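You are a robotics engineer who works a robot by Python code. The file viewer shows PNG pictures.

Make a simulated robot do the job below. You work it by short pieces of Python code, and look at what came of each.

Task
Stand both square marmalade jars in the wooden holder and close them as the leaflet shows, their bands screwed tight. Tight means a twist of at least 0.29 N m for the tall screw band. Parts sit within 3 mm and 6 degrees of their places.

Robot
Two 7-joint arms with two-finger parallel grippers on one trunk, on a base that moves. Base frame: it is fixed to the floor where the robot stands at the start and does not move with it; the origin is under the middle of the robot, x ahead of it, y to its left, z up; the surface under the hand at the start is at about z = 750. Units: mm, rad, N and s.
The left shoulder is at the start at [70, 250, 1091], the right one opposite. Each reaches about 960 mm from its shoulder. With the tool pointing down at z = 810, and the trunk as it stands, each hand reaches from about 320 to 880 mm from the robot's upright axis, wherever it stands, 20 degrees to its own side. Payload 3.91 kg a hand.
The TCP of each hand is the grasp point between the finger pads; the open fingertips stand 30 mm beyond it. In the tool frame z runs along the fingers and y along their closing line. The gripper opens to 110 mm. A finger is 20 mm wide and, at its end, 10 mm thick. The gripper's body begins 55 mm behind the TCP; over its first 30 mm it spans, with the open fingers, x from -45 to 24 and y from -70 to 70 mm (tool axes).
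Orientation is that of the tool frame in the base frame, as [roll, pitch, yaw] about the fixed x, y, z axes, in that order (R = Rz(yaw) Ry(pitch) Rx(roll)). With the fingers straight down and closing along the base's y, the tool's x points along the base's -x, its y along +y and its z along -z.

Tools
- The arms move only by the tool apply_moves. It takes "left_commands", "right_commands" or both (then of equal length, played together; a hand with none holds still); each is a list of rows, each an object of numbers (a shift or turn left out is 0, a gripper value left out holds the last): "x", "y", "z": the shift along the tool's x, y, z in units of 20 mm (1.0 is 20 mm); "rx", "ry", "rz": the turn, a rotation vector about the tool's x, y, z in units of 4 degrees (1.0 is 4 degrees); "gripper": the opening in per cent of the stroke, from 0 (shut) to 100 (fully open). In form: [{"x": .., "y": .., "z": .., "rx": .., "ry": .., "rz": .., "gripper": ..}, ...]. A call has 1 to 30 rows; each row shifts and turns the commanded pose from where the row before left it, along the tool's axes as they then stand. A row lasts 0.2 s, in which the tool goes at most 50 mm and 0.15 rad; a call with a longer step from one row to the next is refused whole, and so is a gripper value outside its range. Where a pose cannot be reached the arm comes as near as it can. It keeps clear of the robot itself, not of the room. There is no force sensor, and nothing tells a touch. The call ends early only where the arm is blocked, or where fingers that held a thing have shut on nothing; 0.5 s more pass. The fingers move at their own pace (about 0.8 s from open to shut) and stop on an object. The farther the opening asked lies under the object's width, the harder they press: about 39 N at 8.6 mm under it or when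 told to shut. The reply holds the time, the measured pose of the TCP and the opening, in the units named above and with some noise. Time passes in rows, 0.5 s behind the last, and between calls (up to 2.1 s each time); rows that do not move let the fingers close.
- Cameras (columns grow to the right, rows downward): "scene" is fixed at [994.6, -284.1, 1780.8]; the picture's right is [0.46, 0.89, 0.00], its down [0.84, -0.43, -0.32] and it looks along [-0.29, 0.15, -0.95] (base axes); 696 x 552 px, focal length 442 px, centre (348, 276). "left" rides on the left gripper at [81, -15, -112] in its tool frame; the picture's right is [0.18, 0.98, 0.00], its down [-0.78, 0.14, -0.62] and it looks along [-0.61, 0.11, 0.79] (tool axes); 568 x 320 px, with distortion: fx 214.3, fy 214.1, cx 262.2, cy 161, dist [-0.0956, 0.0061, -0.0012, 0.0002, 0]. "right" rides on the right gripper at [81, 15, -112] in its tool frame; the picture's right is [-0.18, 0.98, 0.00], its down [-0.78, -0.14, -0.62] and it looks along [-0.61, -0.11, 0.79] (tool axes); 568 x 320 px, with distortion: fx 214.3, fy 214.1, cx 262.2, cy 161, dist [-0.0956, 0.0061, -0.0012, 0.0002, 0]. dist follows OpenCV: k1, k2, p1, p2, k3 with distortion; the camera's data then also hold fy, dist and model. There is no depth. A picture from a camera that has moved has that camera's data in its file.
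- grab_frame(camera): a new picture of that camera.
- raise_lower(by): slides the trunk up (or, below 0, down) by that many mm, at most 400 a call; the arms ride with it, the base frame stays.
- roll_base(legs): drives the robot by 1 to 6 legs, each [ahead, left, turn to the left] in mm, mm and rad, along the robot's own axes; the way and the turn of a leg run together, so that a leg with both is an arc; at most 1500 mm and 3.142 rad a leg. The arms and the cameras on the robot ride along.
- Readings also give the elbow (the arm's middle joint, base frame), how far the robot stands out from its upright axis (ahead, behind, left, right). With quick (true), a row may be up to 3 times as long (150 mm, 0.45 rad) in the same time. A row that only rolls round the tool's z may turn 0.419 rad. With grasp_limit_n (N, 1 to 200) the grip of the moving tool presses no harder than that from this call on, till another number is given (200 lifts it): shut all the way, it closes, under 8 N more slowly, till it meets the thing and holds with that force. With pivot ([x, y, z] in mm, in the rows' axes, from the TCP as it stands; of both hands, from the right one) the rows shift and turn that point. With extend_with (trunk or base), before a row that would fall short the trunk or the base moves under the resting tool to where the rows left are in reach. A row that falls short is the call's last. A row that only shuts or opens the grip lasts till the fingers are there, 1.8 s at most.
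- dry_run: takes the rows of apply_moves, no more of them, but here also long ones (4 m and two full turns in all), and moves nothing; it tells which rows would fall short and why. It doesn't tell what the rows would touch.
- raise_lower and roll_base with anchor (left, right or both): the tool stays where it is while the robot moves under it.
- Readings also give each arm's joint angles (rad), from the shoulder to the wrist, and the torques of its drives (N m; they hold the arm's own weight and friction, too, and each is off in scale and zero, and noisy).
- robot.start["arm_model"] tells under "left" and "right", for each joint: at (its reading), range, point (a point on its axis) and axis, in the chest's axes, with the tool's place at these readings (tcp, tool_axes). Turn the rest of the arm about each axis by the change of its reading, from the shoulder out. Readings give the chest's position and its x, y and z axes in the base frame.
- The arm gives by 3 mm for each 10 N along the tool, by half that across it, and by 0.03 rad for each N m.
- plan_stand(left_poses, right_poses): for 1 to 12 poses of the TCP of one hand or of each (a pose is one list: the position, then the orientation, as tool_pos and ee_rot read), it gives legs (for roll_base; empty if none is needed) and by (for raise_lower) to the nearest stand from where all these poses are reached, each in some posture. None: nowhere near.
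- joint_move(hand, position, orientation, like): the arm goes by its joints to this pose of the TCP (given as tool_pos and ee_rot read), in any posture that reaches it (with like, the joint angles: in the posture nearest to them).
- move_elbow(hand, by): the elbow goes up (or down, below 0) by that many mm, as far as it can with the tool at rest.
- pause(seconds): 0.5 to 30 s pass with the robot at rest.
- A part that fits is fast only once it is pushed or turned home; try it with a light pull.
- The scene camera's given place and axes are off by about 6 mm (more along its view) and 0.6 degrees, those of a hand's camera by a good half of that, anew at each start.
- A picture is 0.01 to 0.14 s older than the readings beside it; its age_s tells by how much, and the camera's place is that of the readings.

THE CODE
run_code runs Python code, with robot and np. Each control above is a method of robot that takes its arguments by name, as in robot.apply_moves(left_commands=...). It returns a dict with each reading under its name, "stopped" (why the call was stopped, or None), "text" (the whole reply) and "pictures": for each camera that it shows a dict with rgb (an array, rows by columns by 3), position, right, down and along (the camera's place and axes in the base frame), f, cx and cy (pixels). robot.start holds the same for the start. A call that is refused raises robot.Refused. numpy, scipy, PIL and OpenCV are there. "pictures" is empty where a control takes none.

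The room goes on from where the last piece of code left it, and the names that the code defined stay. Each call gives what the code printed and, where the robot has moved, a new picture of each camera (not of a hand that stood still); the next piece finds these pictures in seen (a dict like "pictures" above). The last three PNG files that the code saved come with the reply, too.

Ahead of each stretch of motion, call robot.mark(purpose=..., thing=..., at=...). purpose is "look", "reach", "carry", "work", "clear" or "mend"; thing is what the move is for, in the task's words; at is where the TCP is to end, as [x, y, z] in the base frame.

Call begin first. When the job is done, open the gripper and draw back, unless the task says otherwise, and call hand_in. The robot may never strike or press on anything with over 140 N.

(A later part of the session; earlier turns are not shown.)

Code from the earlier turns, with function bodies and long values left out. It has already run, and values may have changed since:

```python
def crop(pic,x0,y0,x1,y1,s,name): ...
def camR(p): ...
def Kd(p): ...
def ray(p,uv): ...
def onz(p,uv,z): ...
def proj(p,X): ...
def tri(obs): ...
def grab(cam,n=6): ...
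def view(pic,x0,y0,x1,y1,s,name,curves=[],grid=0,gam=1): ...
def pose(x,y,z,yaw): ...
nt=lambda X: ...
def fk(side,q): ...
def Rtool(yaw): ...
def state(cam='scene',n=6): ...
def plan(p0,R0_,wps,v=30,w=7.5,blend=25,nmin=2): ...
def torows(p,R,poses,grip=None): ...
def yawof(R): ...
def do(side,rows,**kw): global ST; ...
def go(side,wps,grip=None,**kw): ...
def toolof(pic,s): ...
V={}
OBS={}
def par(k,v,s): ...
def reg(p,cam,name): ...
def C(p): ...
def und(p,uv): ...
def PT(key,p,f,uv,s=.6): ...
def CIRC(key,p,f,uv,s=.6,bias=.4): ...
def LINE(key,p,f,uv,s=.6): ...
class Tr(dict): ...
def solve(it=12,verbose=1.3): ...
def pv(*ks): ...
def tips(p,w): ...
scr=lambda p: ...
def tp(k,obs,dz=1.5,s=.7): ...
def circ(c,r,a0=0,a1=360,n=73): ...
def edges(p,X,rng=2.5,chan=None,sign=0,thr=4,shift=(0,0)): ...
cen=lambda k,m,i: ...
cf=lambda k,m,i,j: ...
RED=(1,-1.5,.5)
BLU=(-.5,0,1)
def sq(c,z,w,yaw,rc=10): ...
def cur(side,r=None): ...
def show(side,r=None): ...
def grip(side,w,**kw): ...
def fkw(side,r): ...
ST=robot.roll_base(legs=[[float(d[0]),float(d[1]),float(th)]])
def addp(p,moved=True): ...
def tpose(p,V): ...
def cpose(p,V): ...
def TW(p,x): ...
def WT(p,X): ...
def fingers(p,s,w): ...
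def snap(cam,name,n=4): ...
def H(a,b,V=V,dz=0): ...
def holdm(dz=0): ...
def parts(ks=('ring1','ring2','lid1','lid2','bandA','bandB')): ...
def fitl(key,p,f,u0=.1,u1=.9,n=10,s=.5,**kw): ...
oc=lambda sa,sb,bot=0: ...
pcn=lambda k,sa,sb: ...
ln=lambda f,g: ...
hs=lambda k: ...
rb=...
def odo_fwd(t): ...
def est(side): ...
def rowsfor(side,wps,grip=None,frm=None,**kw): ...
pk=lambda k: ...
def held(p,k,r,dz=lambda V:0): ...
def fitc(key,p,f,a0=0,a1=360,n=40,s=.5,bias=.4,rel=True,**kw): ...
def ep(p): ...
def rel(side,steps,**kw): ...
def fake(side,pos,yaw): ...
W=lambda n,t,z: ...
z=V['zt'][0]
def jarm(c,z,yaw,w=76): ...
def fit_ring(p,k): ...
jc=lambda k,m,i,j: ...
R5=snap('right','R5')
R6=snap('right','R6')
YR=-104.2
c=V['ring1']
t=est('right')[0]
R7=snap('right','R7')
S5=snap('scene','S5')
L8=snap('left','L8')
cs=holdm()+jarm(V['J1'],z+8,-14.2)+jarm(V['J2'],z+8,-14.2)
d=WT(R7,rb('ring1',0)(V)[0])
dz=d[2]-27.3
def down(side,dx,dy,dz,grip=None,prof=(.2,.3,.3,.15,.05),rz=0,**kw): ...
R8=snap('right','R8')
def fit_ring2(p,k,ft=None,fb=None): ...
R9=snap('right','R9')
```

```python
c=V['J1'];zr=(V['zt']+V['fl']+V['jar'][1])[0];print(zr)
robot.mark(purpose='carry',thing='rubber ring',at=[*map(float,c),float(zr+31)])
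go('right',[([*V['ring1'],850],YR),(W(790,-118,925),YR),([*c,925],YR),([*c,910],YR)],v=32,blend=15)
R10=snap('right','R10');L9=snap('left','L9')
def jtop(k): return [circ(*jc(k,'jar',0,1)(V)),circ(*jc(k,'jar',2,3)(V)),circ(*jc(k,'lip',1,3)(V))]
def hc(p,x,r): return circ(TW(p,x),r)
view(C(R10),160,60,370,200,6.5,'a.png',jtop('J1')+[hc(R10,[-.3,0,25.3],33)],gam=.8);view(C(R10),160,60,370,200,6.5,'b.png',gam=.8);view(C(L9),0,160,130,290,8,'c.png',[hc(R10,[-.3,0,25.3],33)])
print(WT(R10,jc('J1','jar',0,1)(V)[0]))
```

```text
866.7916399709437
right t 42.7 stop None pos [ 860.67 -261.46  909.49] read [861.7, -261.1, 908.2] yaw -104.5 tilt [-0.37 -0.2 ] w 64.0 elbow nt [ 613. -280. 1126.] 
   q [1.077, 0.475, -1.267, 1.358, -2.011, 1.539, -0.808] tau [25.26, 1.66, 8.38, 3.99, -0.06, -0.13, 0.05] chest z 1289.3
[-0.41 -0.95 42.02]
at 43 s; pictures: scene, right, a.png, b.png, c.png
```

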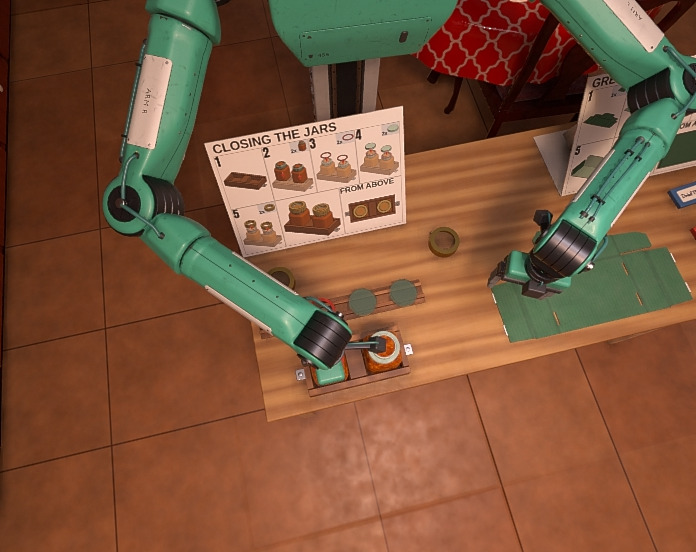

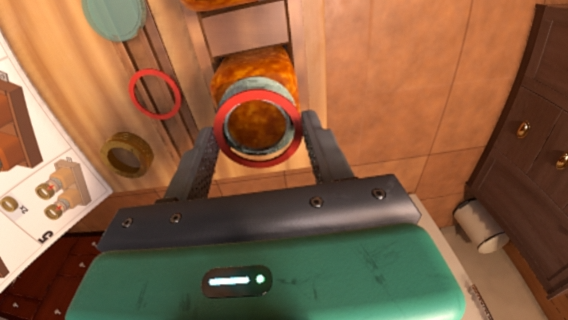

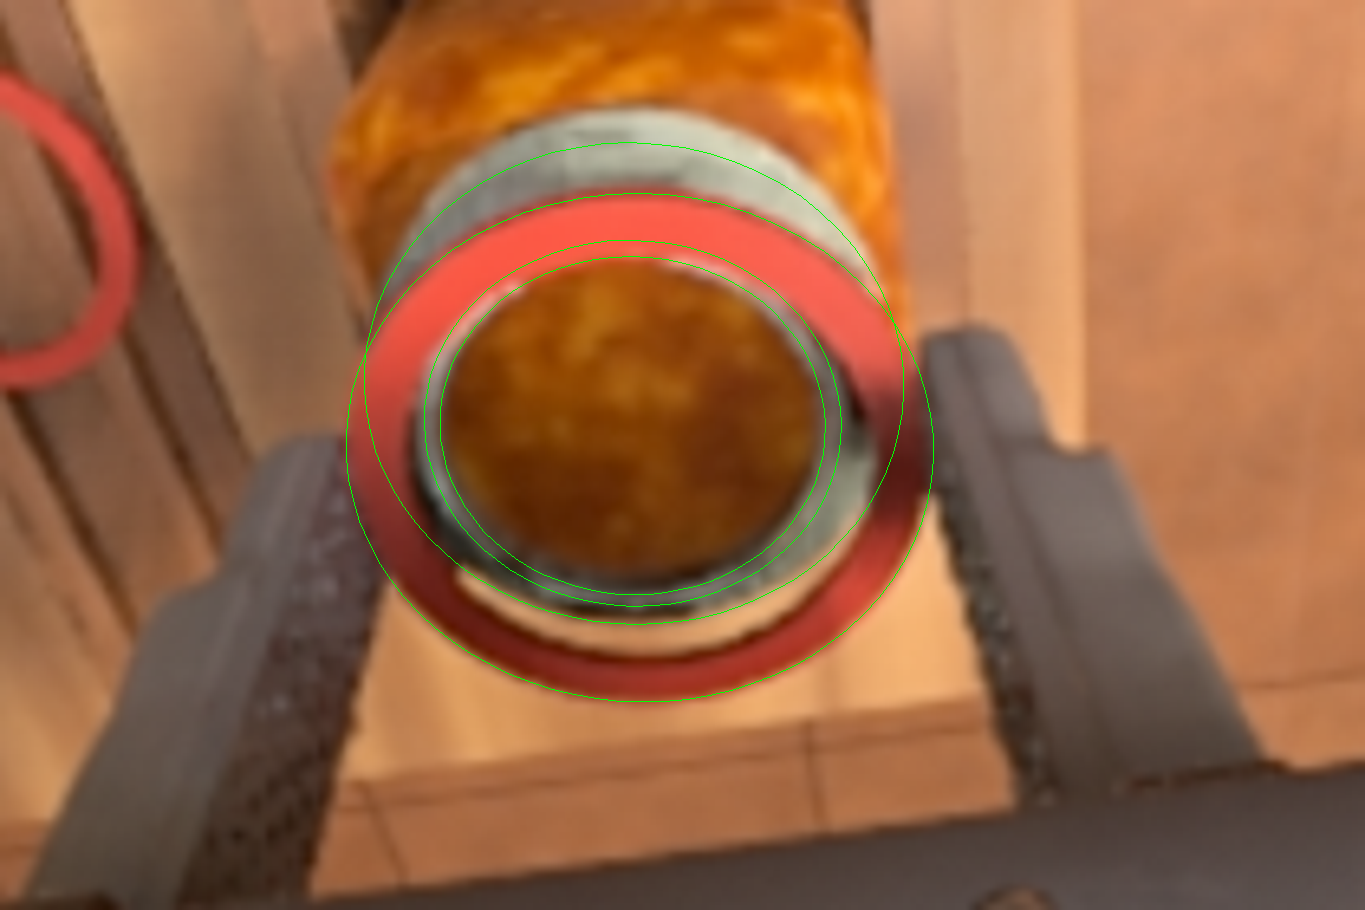

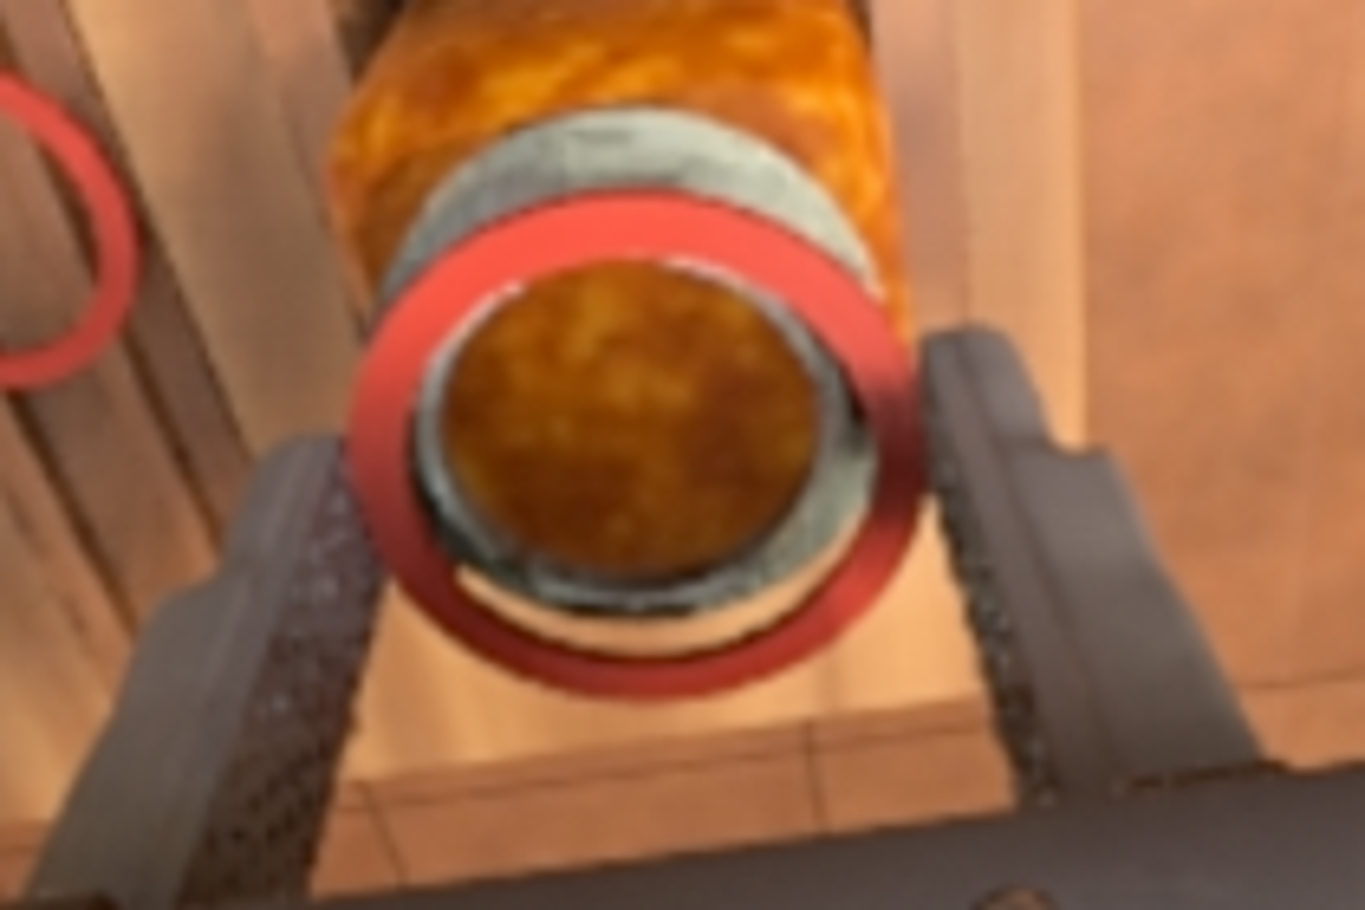

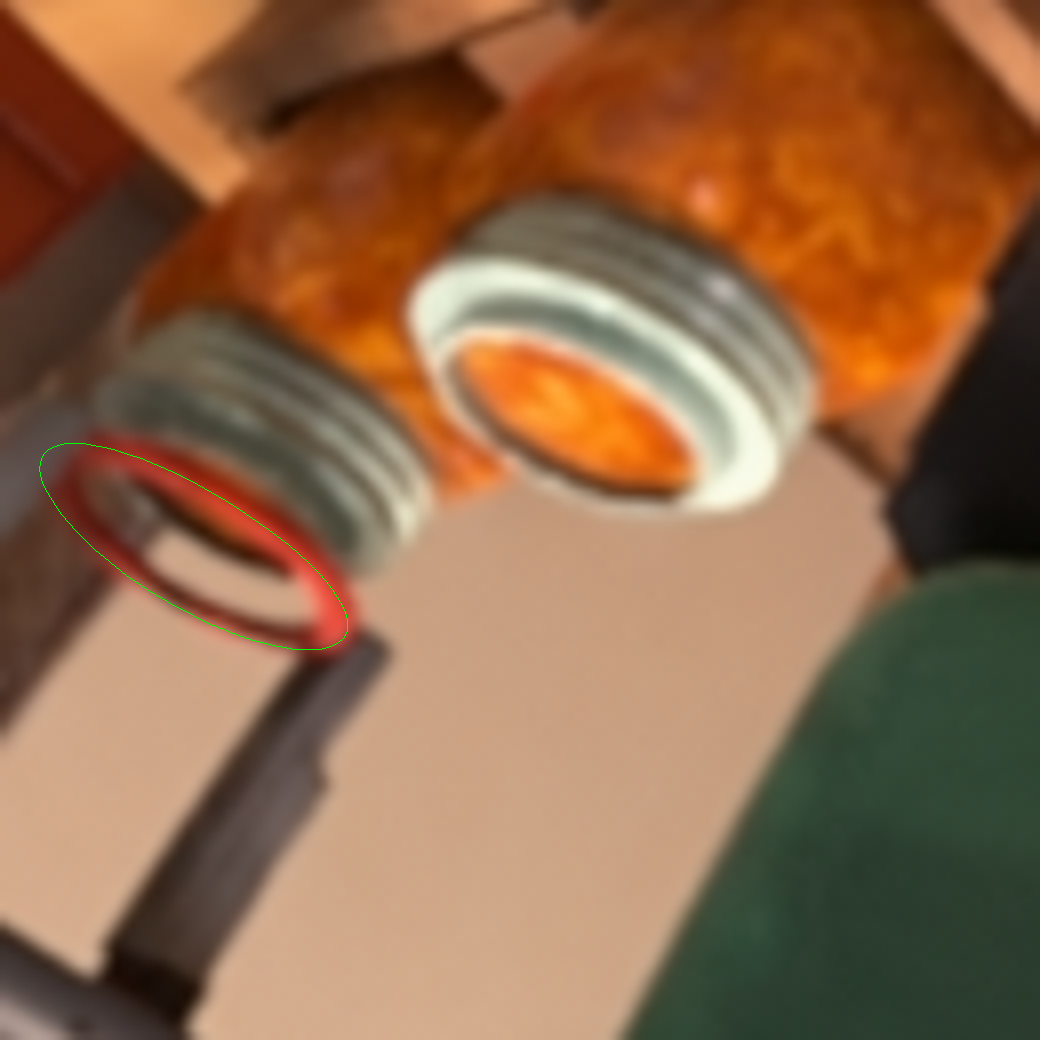

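```python
def ring_over(p,J,k):
    if k not in V: par(k,[-.3,0,25.3],[.7,.7,.7])
    for it in range(2):
        fit_ring2(p,k,lambda i:held(p,k,lambda V:V['ring'][i]),lambda i:held(p,k,lambda V:V['ring'][i],lambda V:V['ring'][2]-V['rb'][0]))
        fitc(J+'o',p,jc(J,'jar',0,1),135,225,chan=(1,0,0),sign=1,rng=2.5,thr=8,n=60)
        fitc(J+'i',p,jc(J,'jar',2,3),[(-95,-35),(35,95)],chan=(-.3,0,1),sign=1,rng=2.5,thr=6,n=60)
        solve()
    d=WT(p,jc(J,'jar',0,1)(V)[0]);print('rim',d,'ring top',V[k]);return d,V[k]
fit_ring(R10,'ring2')
d,h=ring_over(R10,'J1','rh1');pv('e_R10','J1')
view(C(R10),160,60,370,200,6.5,'b.png',jtop('J1')+ep(R10),gam=.8)
assert np.abs(d[:2]-h[:2]).max()<2.5
down('right',d[0]-h[0],d[1]-h[1],d[2]-30.8,prof=(.15,.3,.25,.2,.1))
R11=snap('right','R11');L10=snap('left','L10');print(WT(R11,jc('J1','jar',0,1)(V)[0]))
view(C(R11),160,60,370,200,6.5,'a.png',gam=.8);view(C(L10),0,160,130,290,8,'c.png')
```

```text
bad {('R0', 'g4'): 1.9, ('L5', 'p6'): 1.4, ('R10', 'rh1ib'): 1.9}
bad {('R0', 'g4'): 1.9, ('L5', 'p6'): 1.4, ('R10', 'rh1ib'): 1.6}
rim [-0.51 -1.36 42.16] ring top [-0.4   0.08 25.04]
e_R10 [ 0.42 -0.18 -0.04  0.   -0.01  0.02] +- [0.51 0.42 0.59 0.08 0.07 0.08]
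J1 [ 860.54 -261.73] +- [0.78 0.71]
right t 44.1 stop None pos [ 858.95 -261.18  897.55] read [859.9, -260.4, 899.8] yaw -104.4 tilt [-0.33 -0.19] w 64.0 elbow nt [ 612. -279. 1119.] 
   q [1.065, 0.473, -1.274, 1.349, -2.018, 1.524, -0.812] tau [25.0, 1.71, 8.32, 4.06, 0.02, -0.1, 0.01] chest z 1289.3
[-0.69  0.86 32.16]
at 44 s; pictures: scene, right, b.png, a.png, c.png
```

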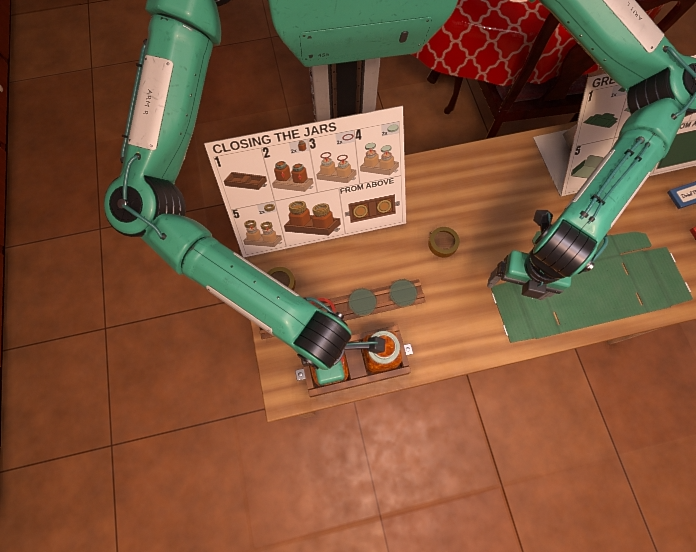

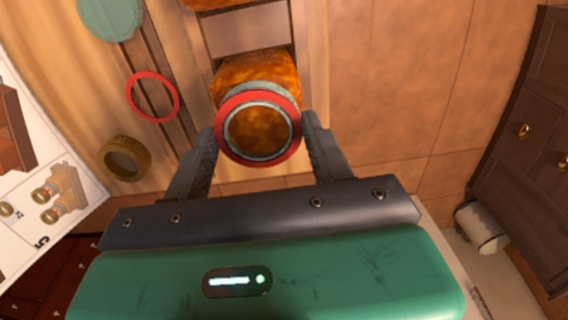

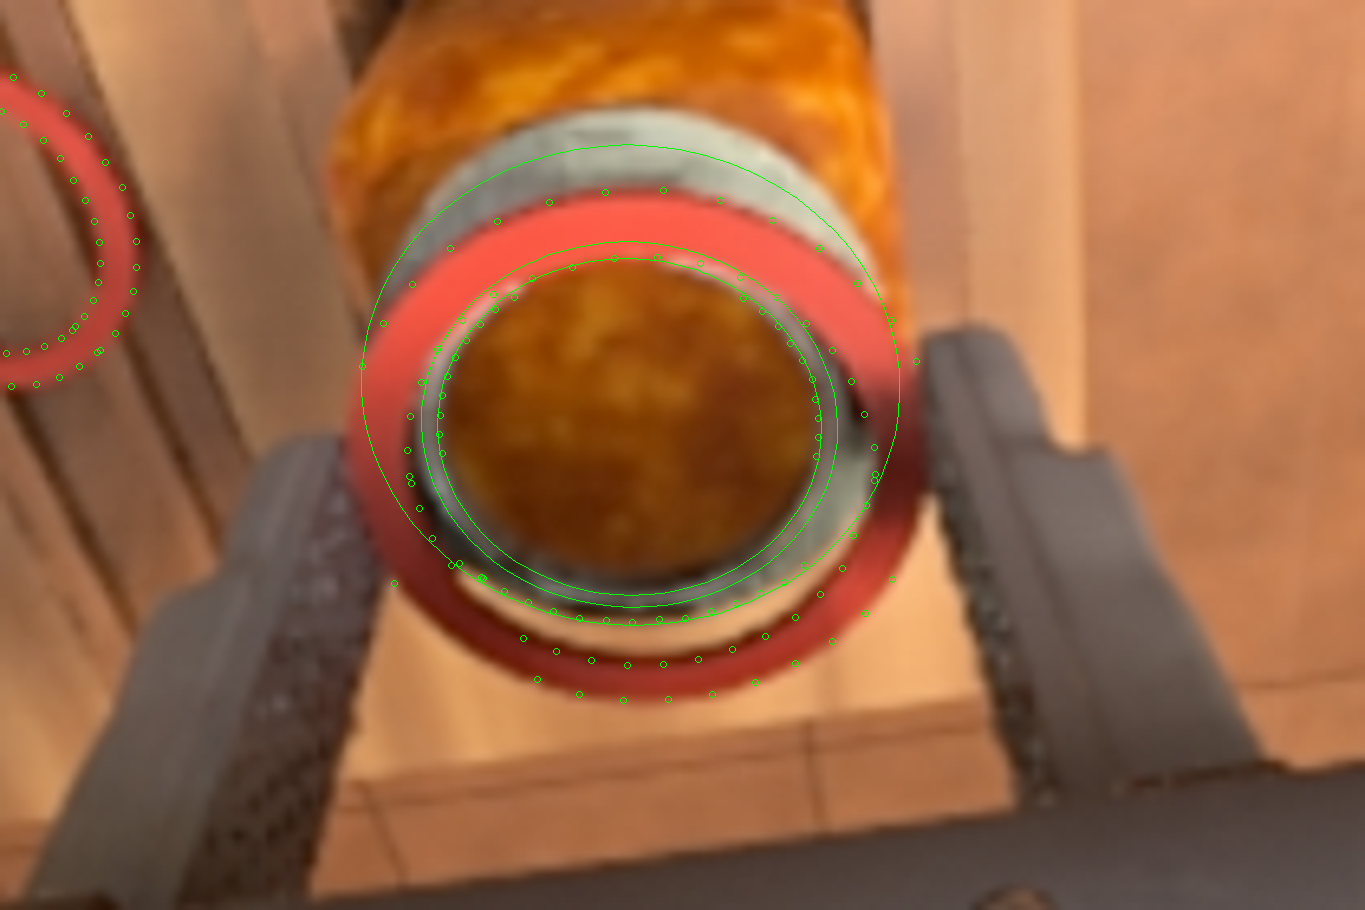

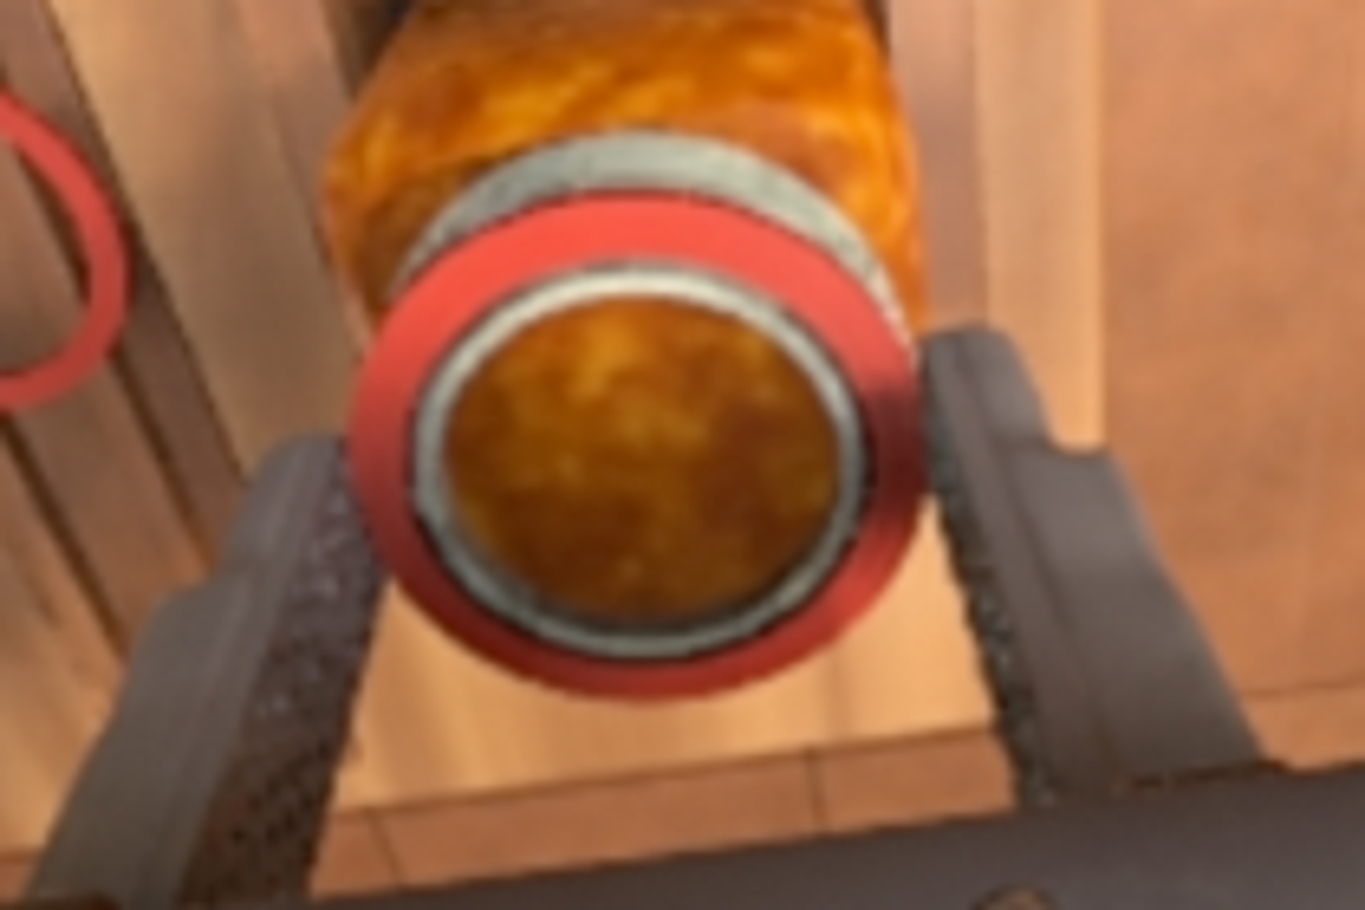

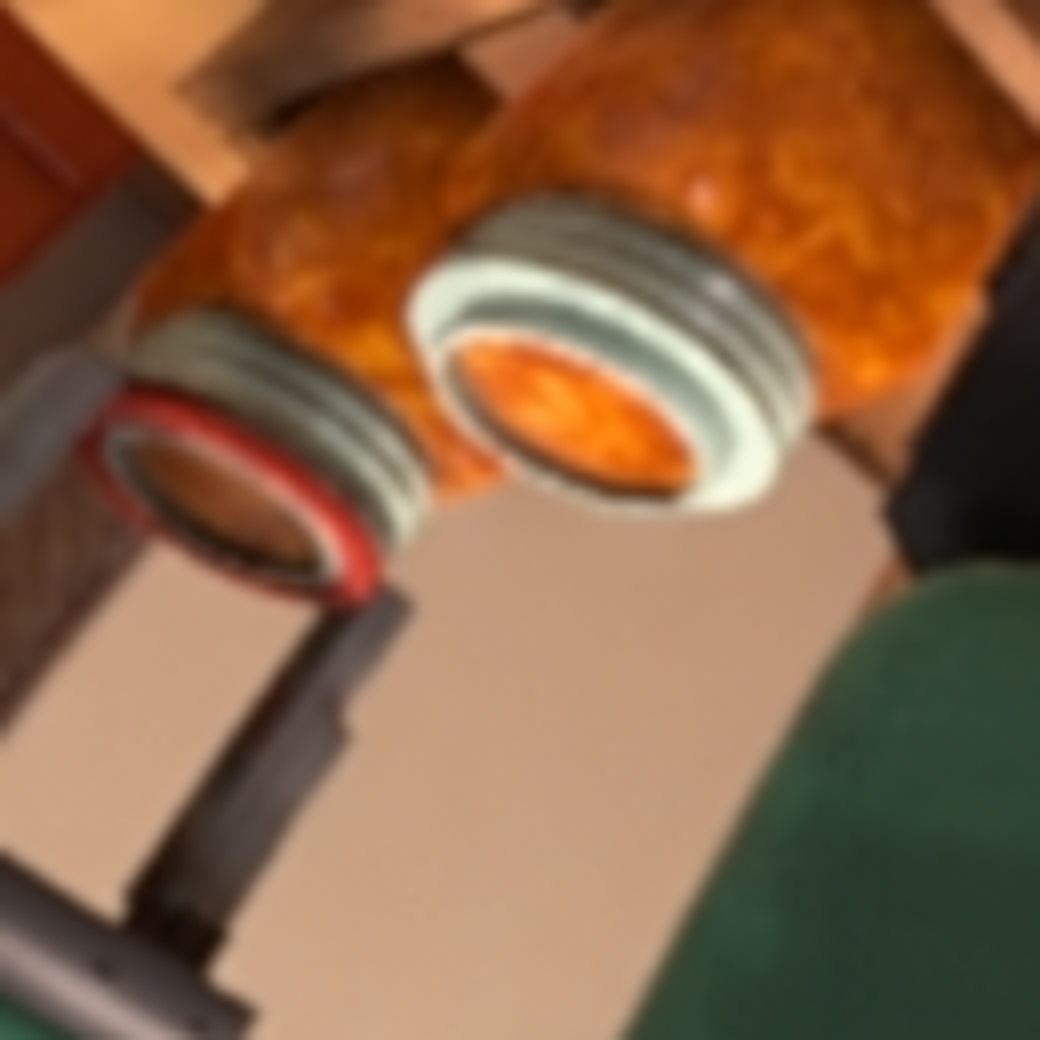

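```python
robot.mark(purpose='clear',thing='rubber ring',at=[*map(float,V['J1']),925])
grip('right',78)
R12=snap('right','R12');L11=snap('left','L11')
view(C(R12),160,60,370,200,6.5,'a.png',gam=.8);view(C(L11),0,160,130,290,8,'c.png')
```

```text
right t 44.6 stop None pos [ 859.2  -260.69  897.51] read [860.2, -259.9, 899.8] yaw -104.4 tilt [-0.4 -0.2] w 77.9 elbow nt [ 614. -280. 1120.] 
   q [1.065, 0.471, -1.274, 1.347, -2.018, 1.524, -0.812] tau [25.69, 0.97, 8.3, 3.75, 0.02, -0.07, -0.01] chest z 1289.3
at 45 s; pictures: scene, right, a.png, c.png
```

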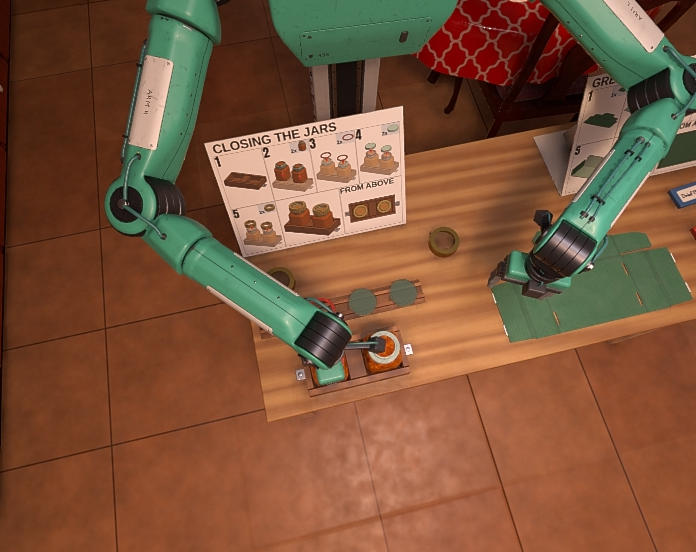

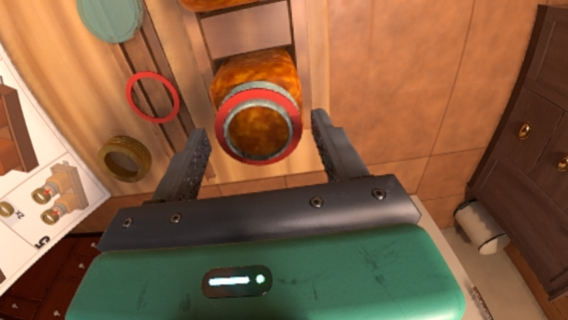

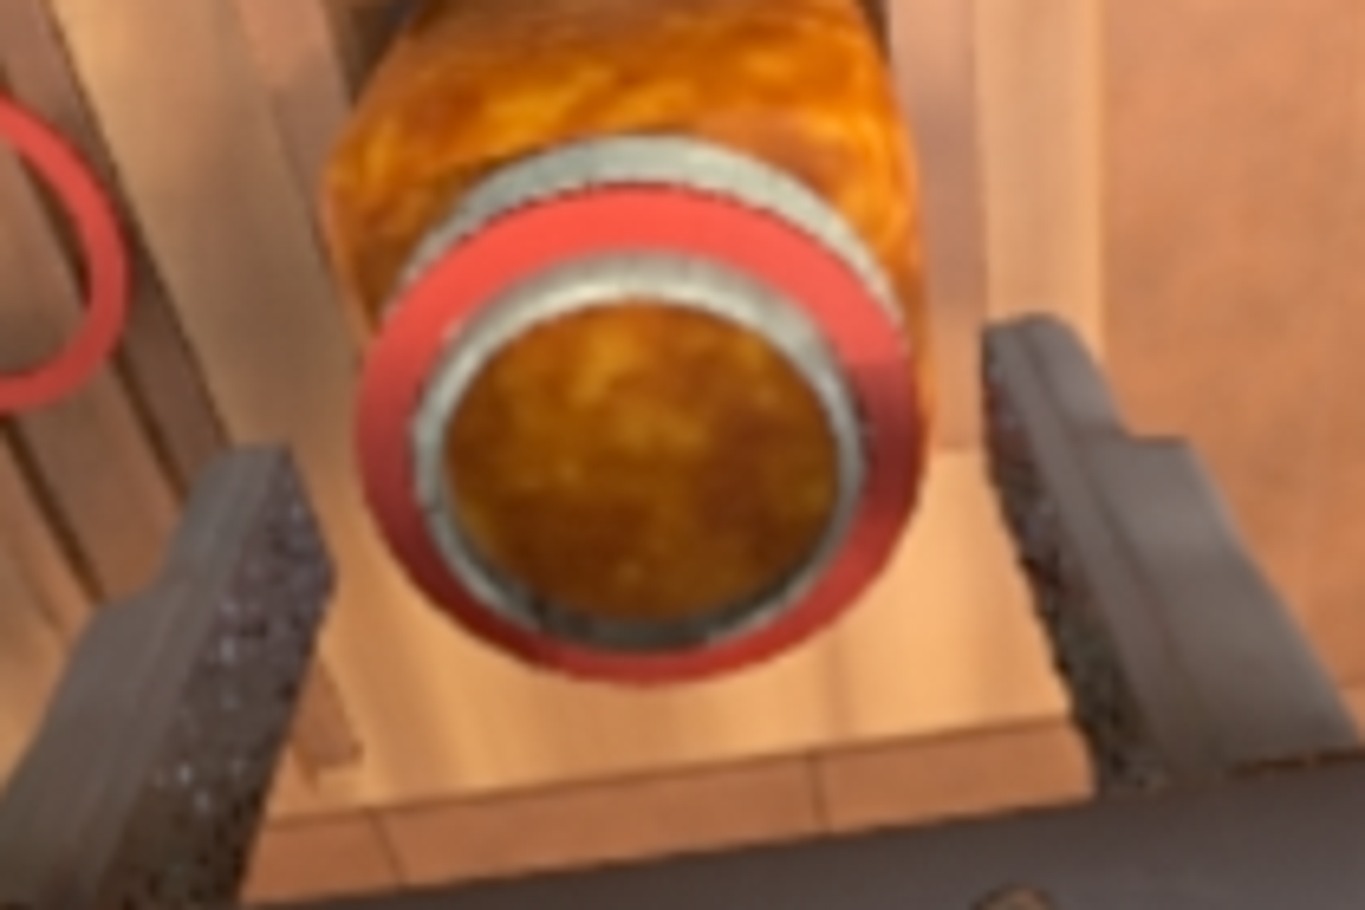

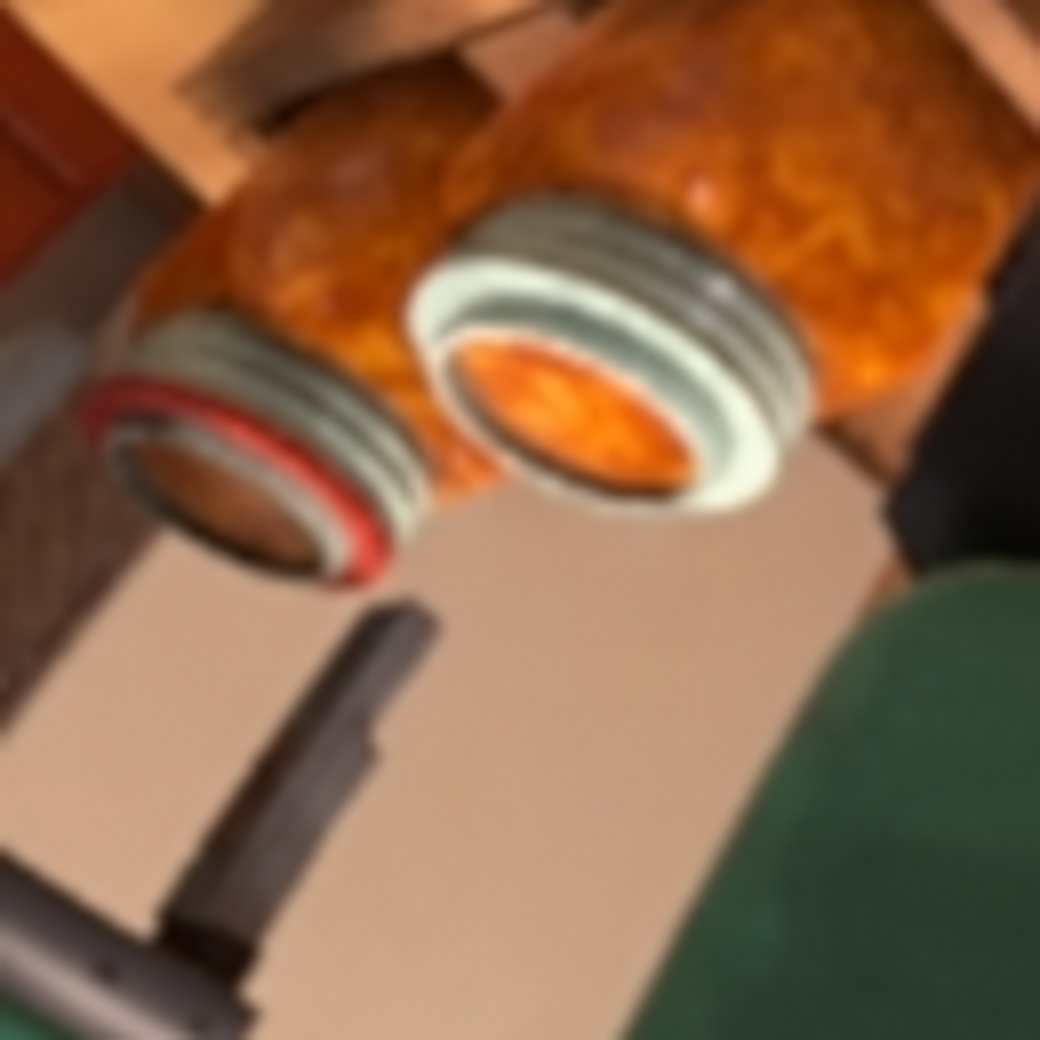

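```python
c=V['ring2'];t=est('right')[0]
robot.mark(purpose='reach',thing='second rubber ring',at=[*map(float,c),791])
go('right',[([t[0],t[1],925],YR),([*c,925],YR),([*c,815],YR)],v=30,blend=14)
R13=snap('right','R13')
for it in range(2): fit_ring2(R13,'ring2');solve()
d=WT(R13,rb('ring2',0)(V)[0]);print(d);pv('e_R13')
view(C(R13),130,0,568,220,3,'a.png',ep(R13)+parts(),gam=.8)
assert abs(d[:2]).max()<3 and 45<d[2]<56
down('right',d[0],d[1],d[2]-27.3)
R14=snap('right','R14')
for it in range(2): fit_ring2(R14,'ring2');solve()
print(WT(R14,rb('ring2',0)(V)[0]))
view(C(R14),160,80,370,220,6.5,'b.png',ep(R14)+fingers(R14,'right',78),gam=.8);view(C(R14),150,0,310,60,8,'c.png')
```

```text
right t 47.2 stop None pos [ 734.3  -222.34  814.28] read [736.5, -223.1, 815.0] yaw -103.9 tilt [0.14 0.11] w 77.9 elbow nt [ 544. -327. 1070.] 
   q [0.846, 0.616, -1.344, 1.679, -2.176, 1.419, -0.604] tau [20.17, 2.82, 7.88, 4.88, -0.06, -0.17, 0.01] chest z 1292.5
bad {('R0', 'g4'): 1.9, ('L5', 'p6'): 1.4, ('R10', 'rh1ib'): 1.6}
bad {('R0', 'g4'): 1.9, ('L5', 'p6'): 1.4, ('R10', 'rh1ib'): 1.6}
[ 1.01 -0.09 49.39]
e_R13 [-0.31  0.88 -0.78  0.01  0.01  0.  ] +- [0.4  0.41 0.62 0.08 0.08 0.08]
right t 48.4 stop None pos [ 735.33 -219.81  792.86] read [737.2, -220.3, 791.2] yaw -103.9 tilt [0.35 0.1 ] w 77.9 elbow nt [ 543. -321. 1063.] 
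   q [0.826, 0.599, -1.356, 1.632, -2.197, 1.379, -0.616] tau [19.38, 2.63, 7.57, 5.24, -0.07, -0.13, 0.03] chest z 1292.5
bad {('R0', 'g4'): 1.9, ('L5', 'p6'): 1.4, ('R10', 'rh1ib'): 1.5}
bad {('R0', 'g4'): 1.9, ('L5', 'p6'): 1.4, ('R10', 'rh1ib'): 1.5}
[-0.3  -0.8  27.05]
at 48 s; pictures: scene, right, a.png, b.png, c.png
```

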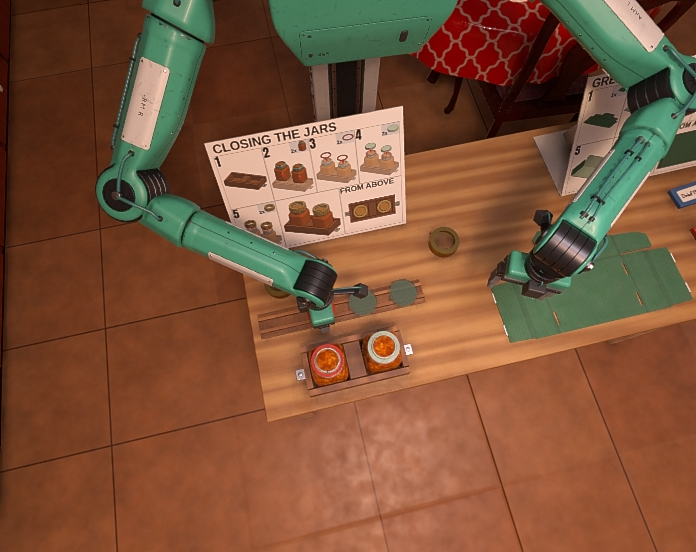

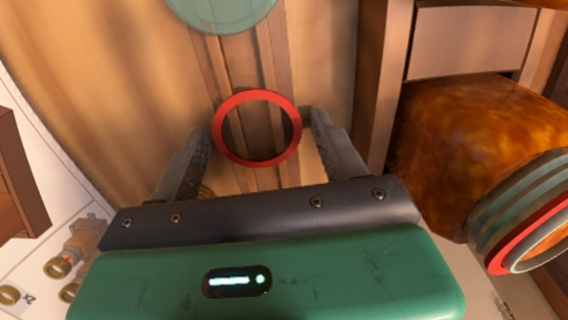

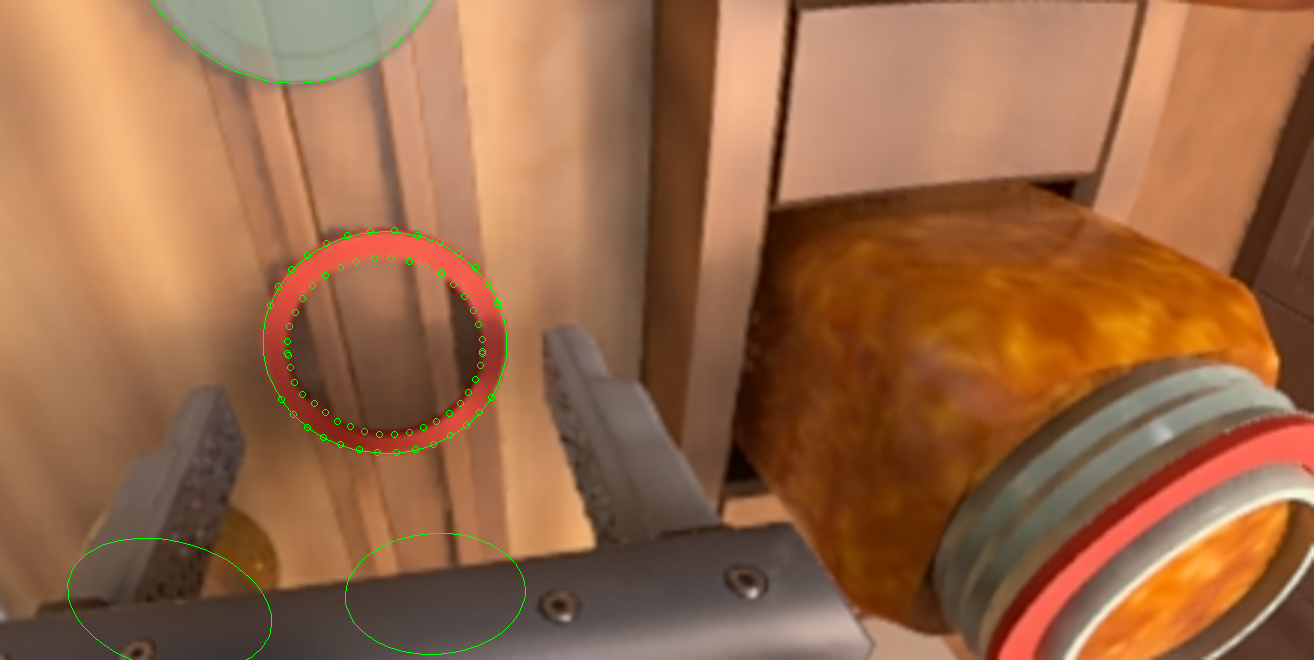

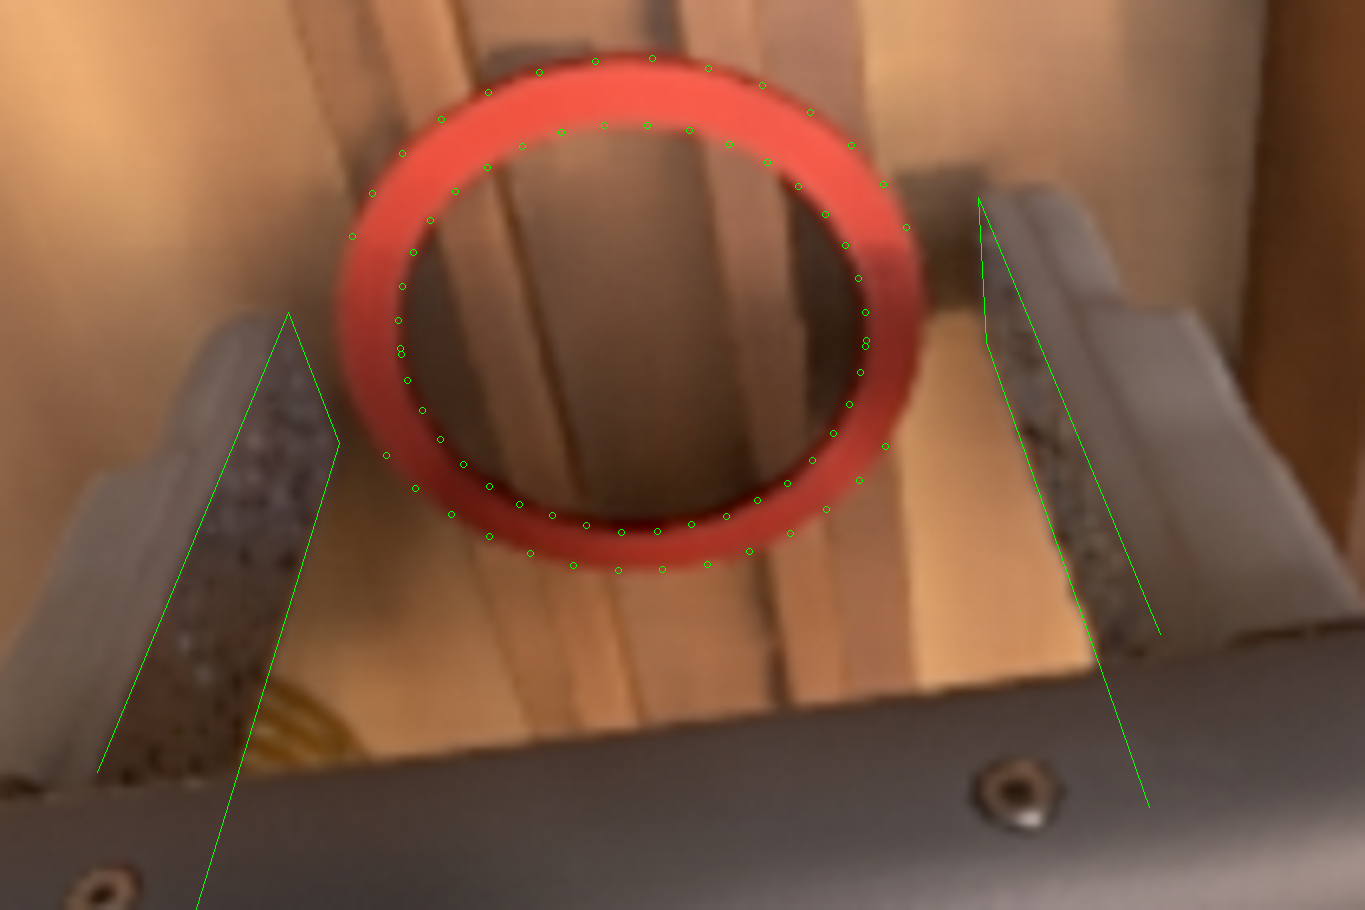

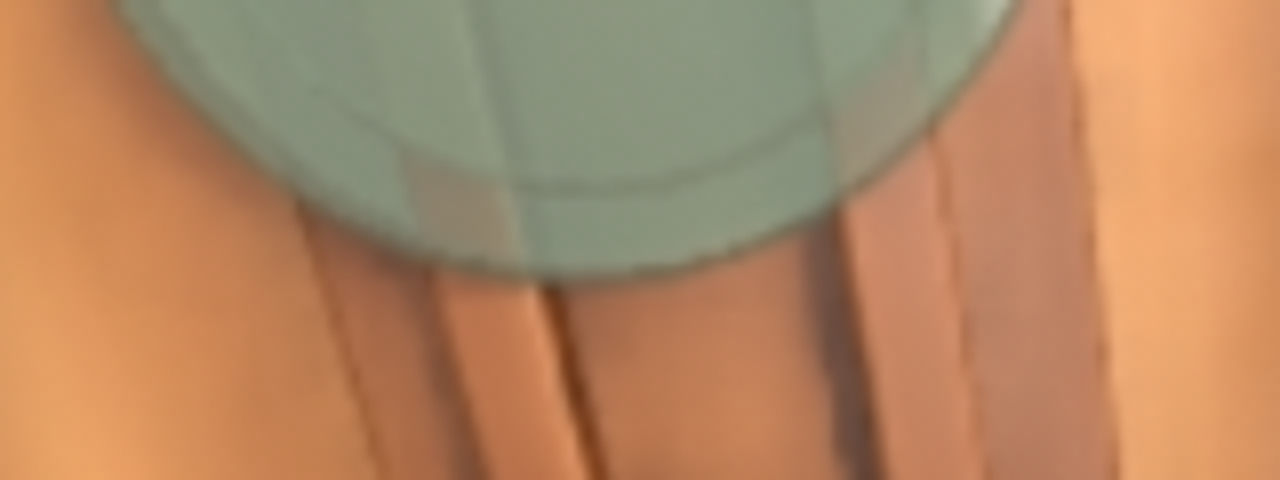

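```python
grip('right',61.5);assert 63<ST['right_gripper_width']<66
c=V['J2'];robot.mark(purpose='carry',thing='second rubber ring',at=[*map(float,c),float(zr+31)])
go('right',[([*V['ring2'],928],YR),([*c,928],YR),([*c,910],YR)],v=32,blend=14)
R15=snap('right','R15');L12=snap('left','L12')
d,h=ring_over(R15,'J2','rh2');pv('e_R15','J2')
view(C(R15),160,60,370,200,6.5,'b.png',jtop('J2')+ep(R15),gam=.8);view(C(L12),0,160,130,290,8,'c.png')
```

```text
right t 49.8 stop None pos [ 736.36 -220.59  791.46] read [737.0, -220.8, 791.9] yaw -103.8 tilt [0.04 0.24] w 64.1 elbow nt [ 543. -318. 1062.] 
   q [0.827, 0.595, -1.356, 1.628, -2.192, 1.384, -0.62] tau [20.0, 2.56, 7.71, 4.76, 0.09, -0.01, -0.08] chest z 1292.5
right t 52.9 stop None pos [ 887.26 -145.75  910.08] read [887.3, -147.4, 911.4] yaw -104.3 tilt [ 0.13 -0.12] w 64.0 elbow nt [ 646. -204. 1119.] 
   q [1.094, 0.26, -1.304, 1.285, -2.054, 1.557, -0.67] tau [25.86, -1.2, 8.03, 4.36, -0.06, -0.16, 0.03] chest z 1291.3
bad {('R0', 'g4'): 1.9, ('L5', 'p6'): 1.4, ('R10', 'rh1ib'): 1.5}
bad {('R0', 'g4'): 1.9, ('L5', 'p6'): 1.4, ('R10', 'rh1ib'): 1.5, ('R15', 'J2o'): 1.7}
rim [-0.1   0.26 43.8 ] ring top [ 0.07  0.09 25.16]
e_R15 [ 0.41  0.6  -0.3   0.04  0.02  0.  ] +- [0.42 0.5  0.68 0.08 0.08 0.08]
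J2 [ 888.49 -145.99] +- [0.68 0.67]
at 53 s; pictures: scene, right, b.png, c.png
```

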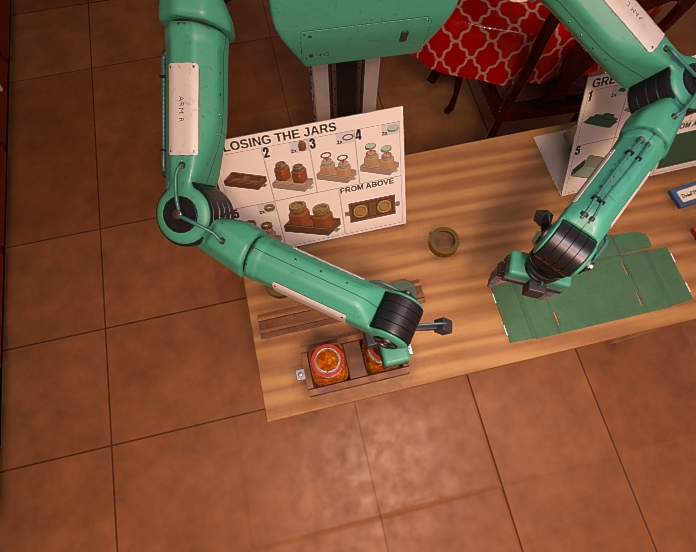

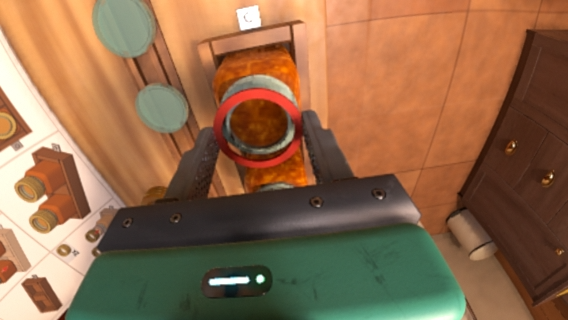

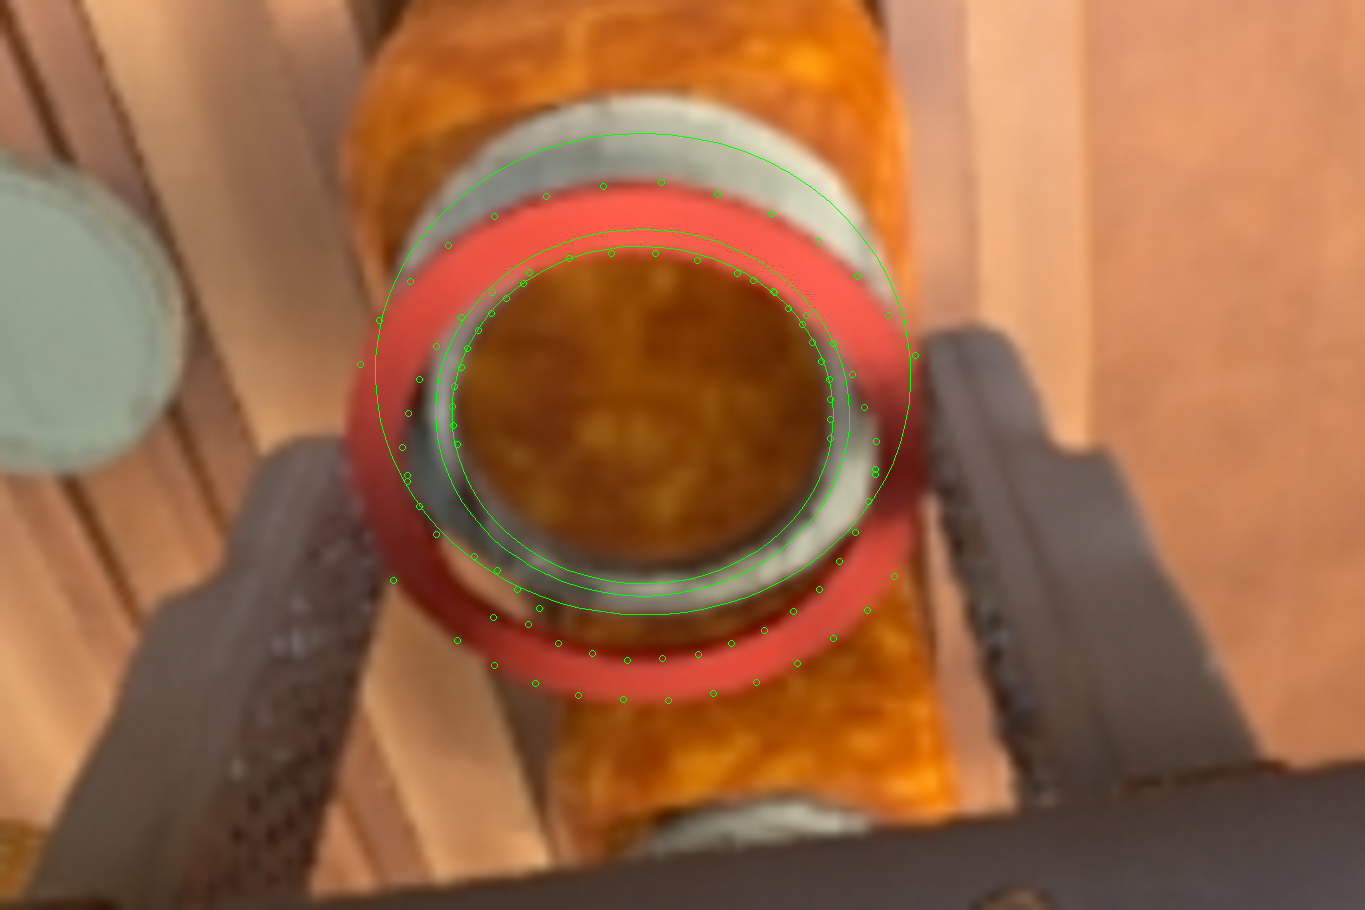

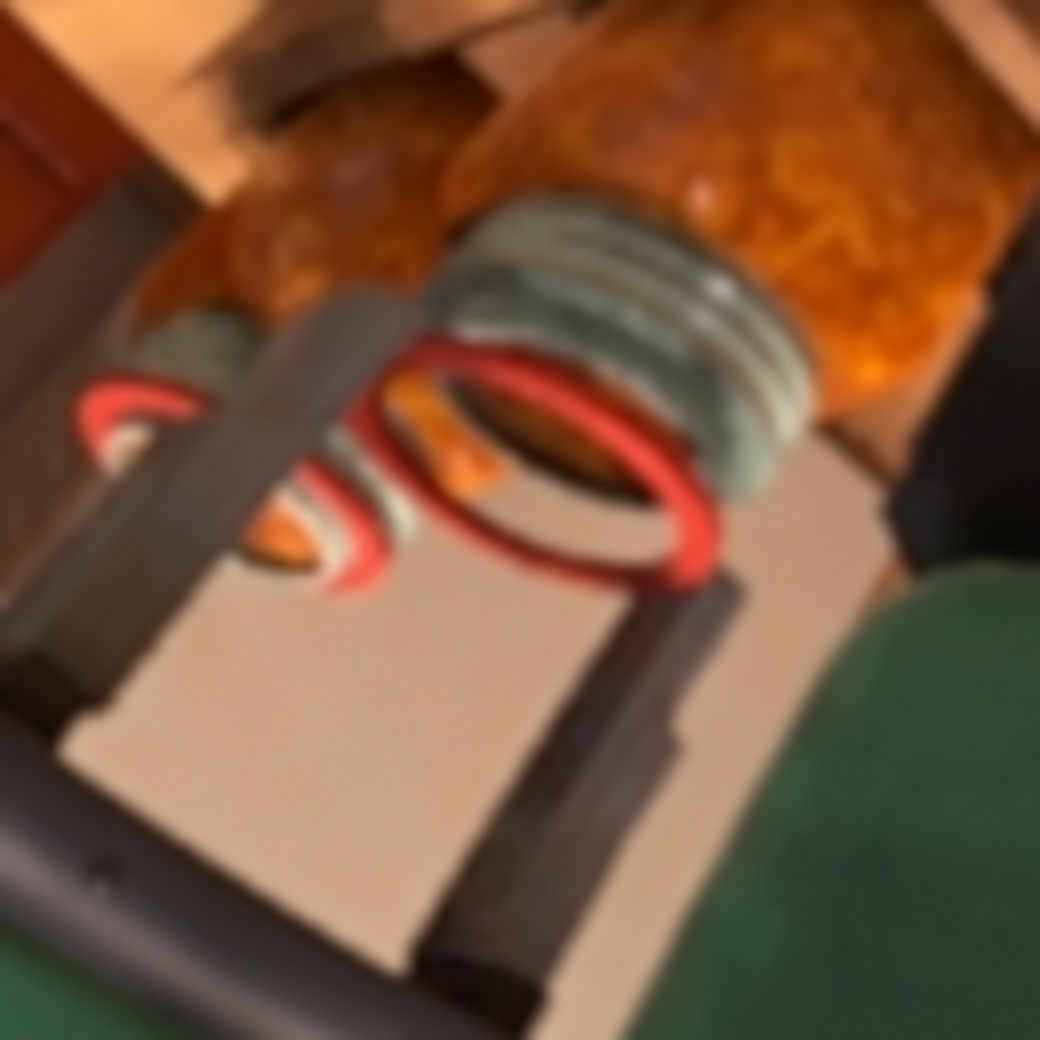

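```python
OBS.pop(('R15','J2o'))
down('right',d[0]-h[0],d[1]-h[1],d[2]-30.7,prof=(.15,.3,.25,.2,.1))
R16=snap('right','R16');L13=snap('left','L13');print(WT(R16,jc('J2','jar',0,1)(V)[0]))
view(C(R16),160,60,370,200,6.5,'a.png',gam=.8);view(C(L13),0,160,130,290,8,'c.png')
```

```text
right t 54.8 stop None pos [ 886.9  -147.83  898.36] read [887.5, -145.7, 898.5] yaw -104.3 tilt [ 0.22 -0.07] w 64.0 elbow nt [ 643. -203. 1113.] 
   q [1.08, 0.257, -1.312, 1.267, -2.063, 1.534, -0.679] tau [25.5, -1.13, 7.96, 4.34, 0.08, -0.14, -0.04] chest z 1291.2
[ 0.77  0.5  31.8 ]
at 55 s; pictures: scene, right, a.png, c.png
```

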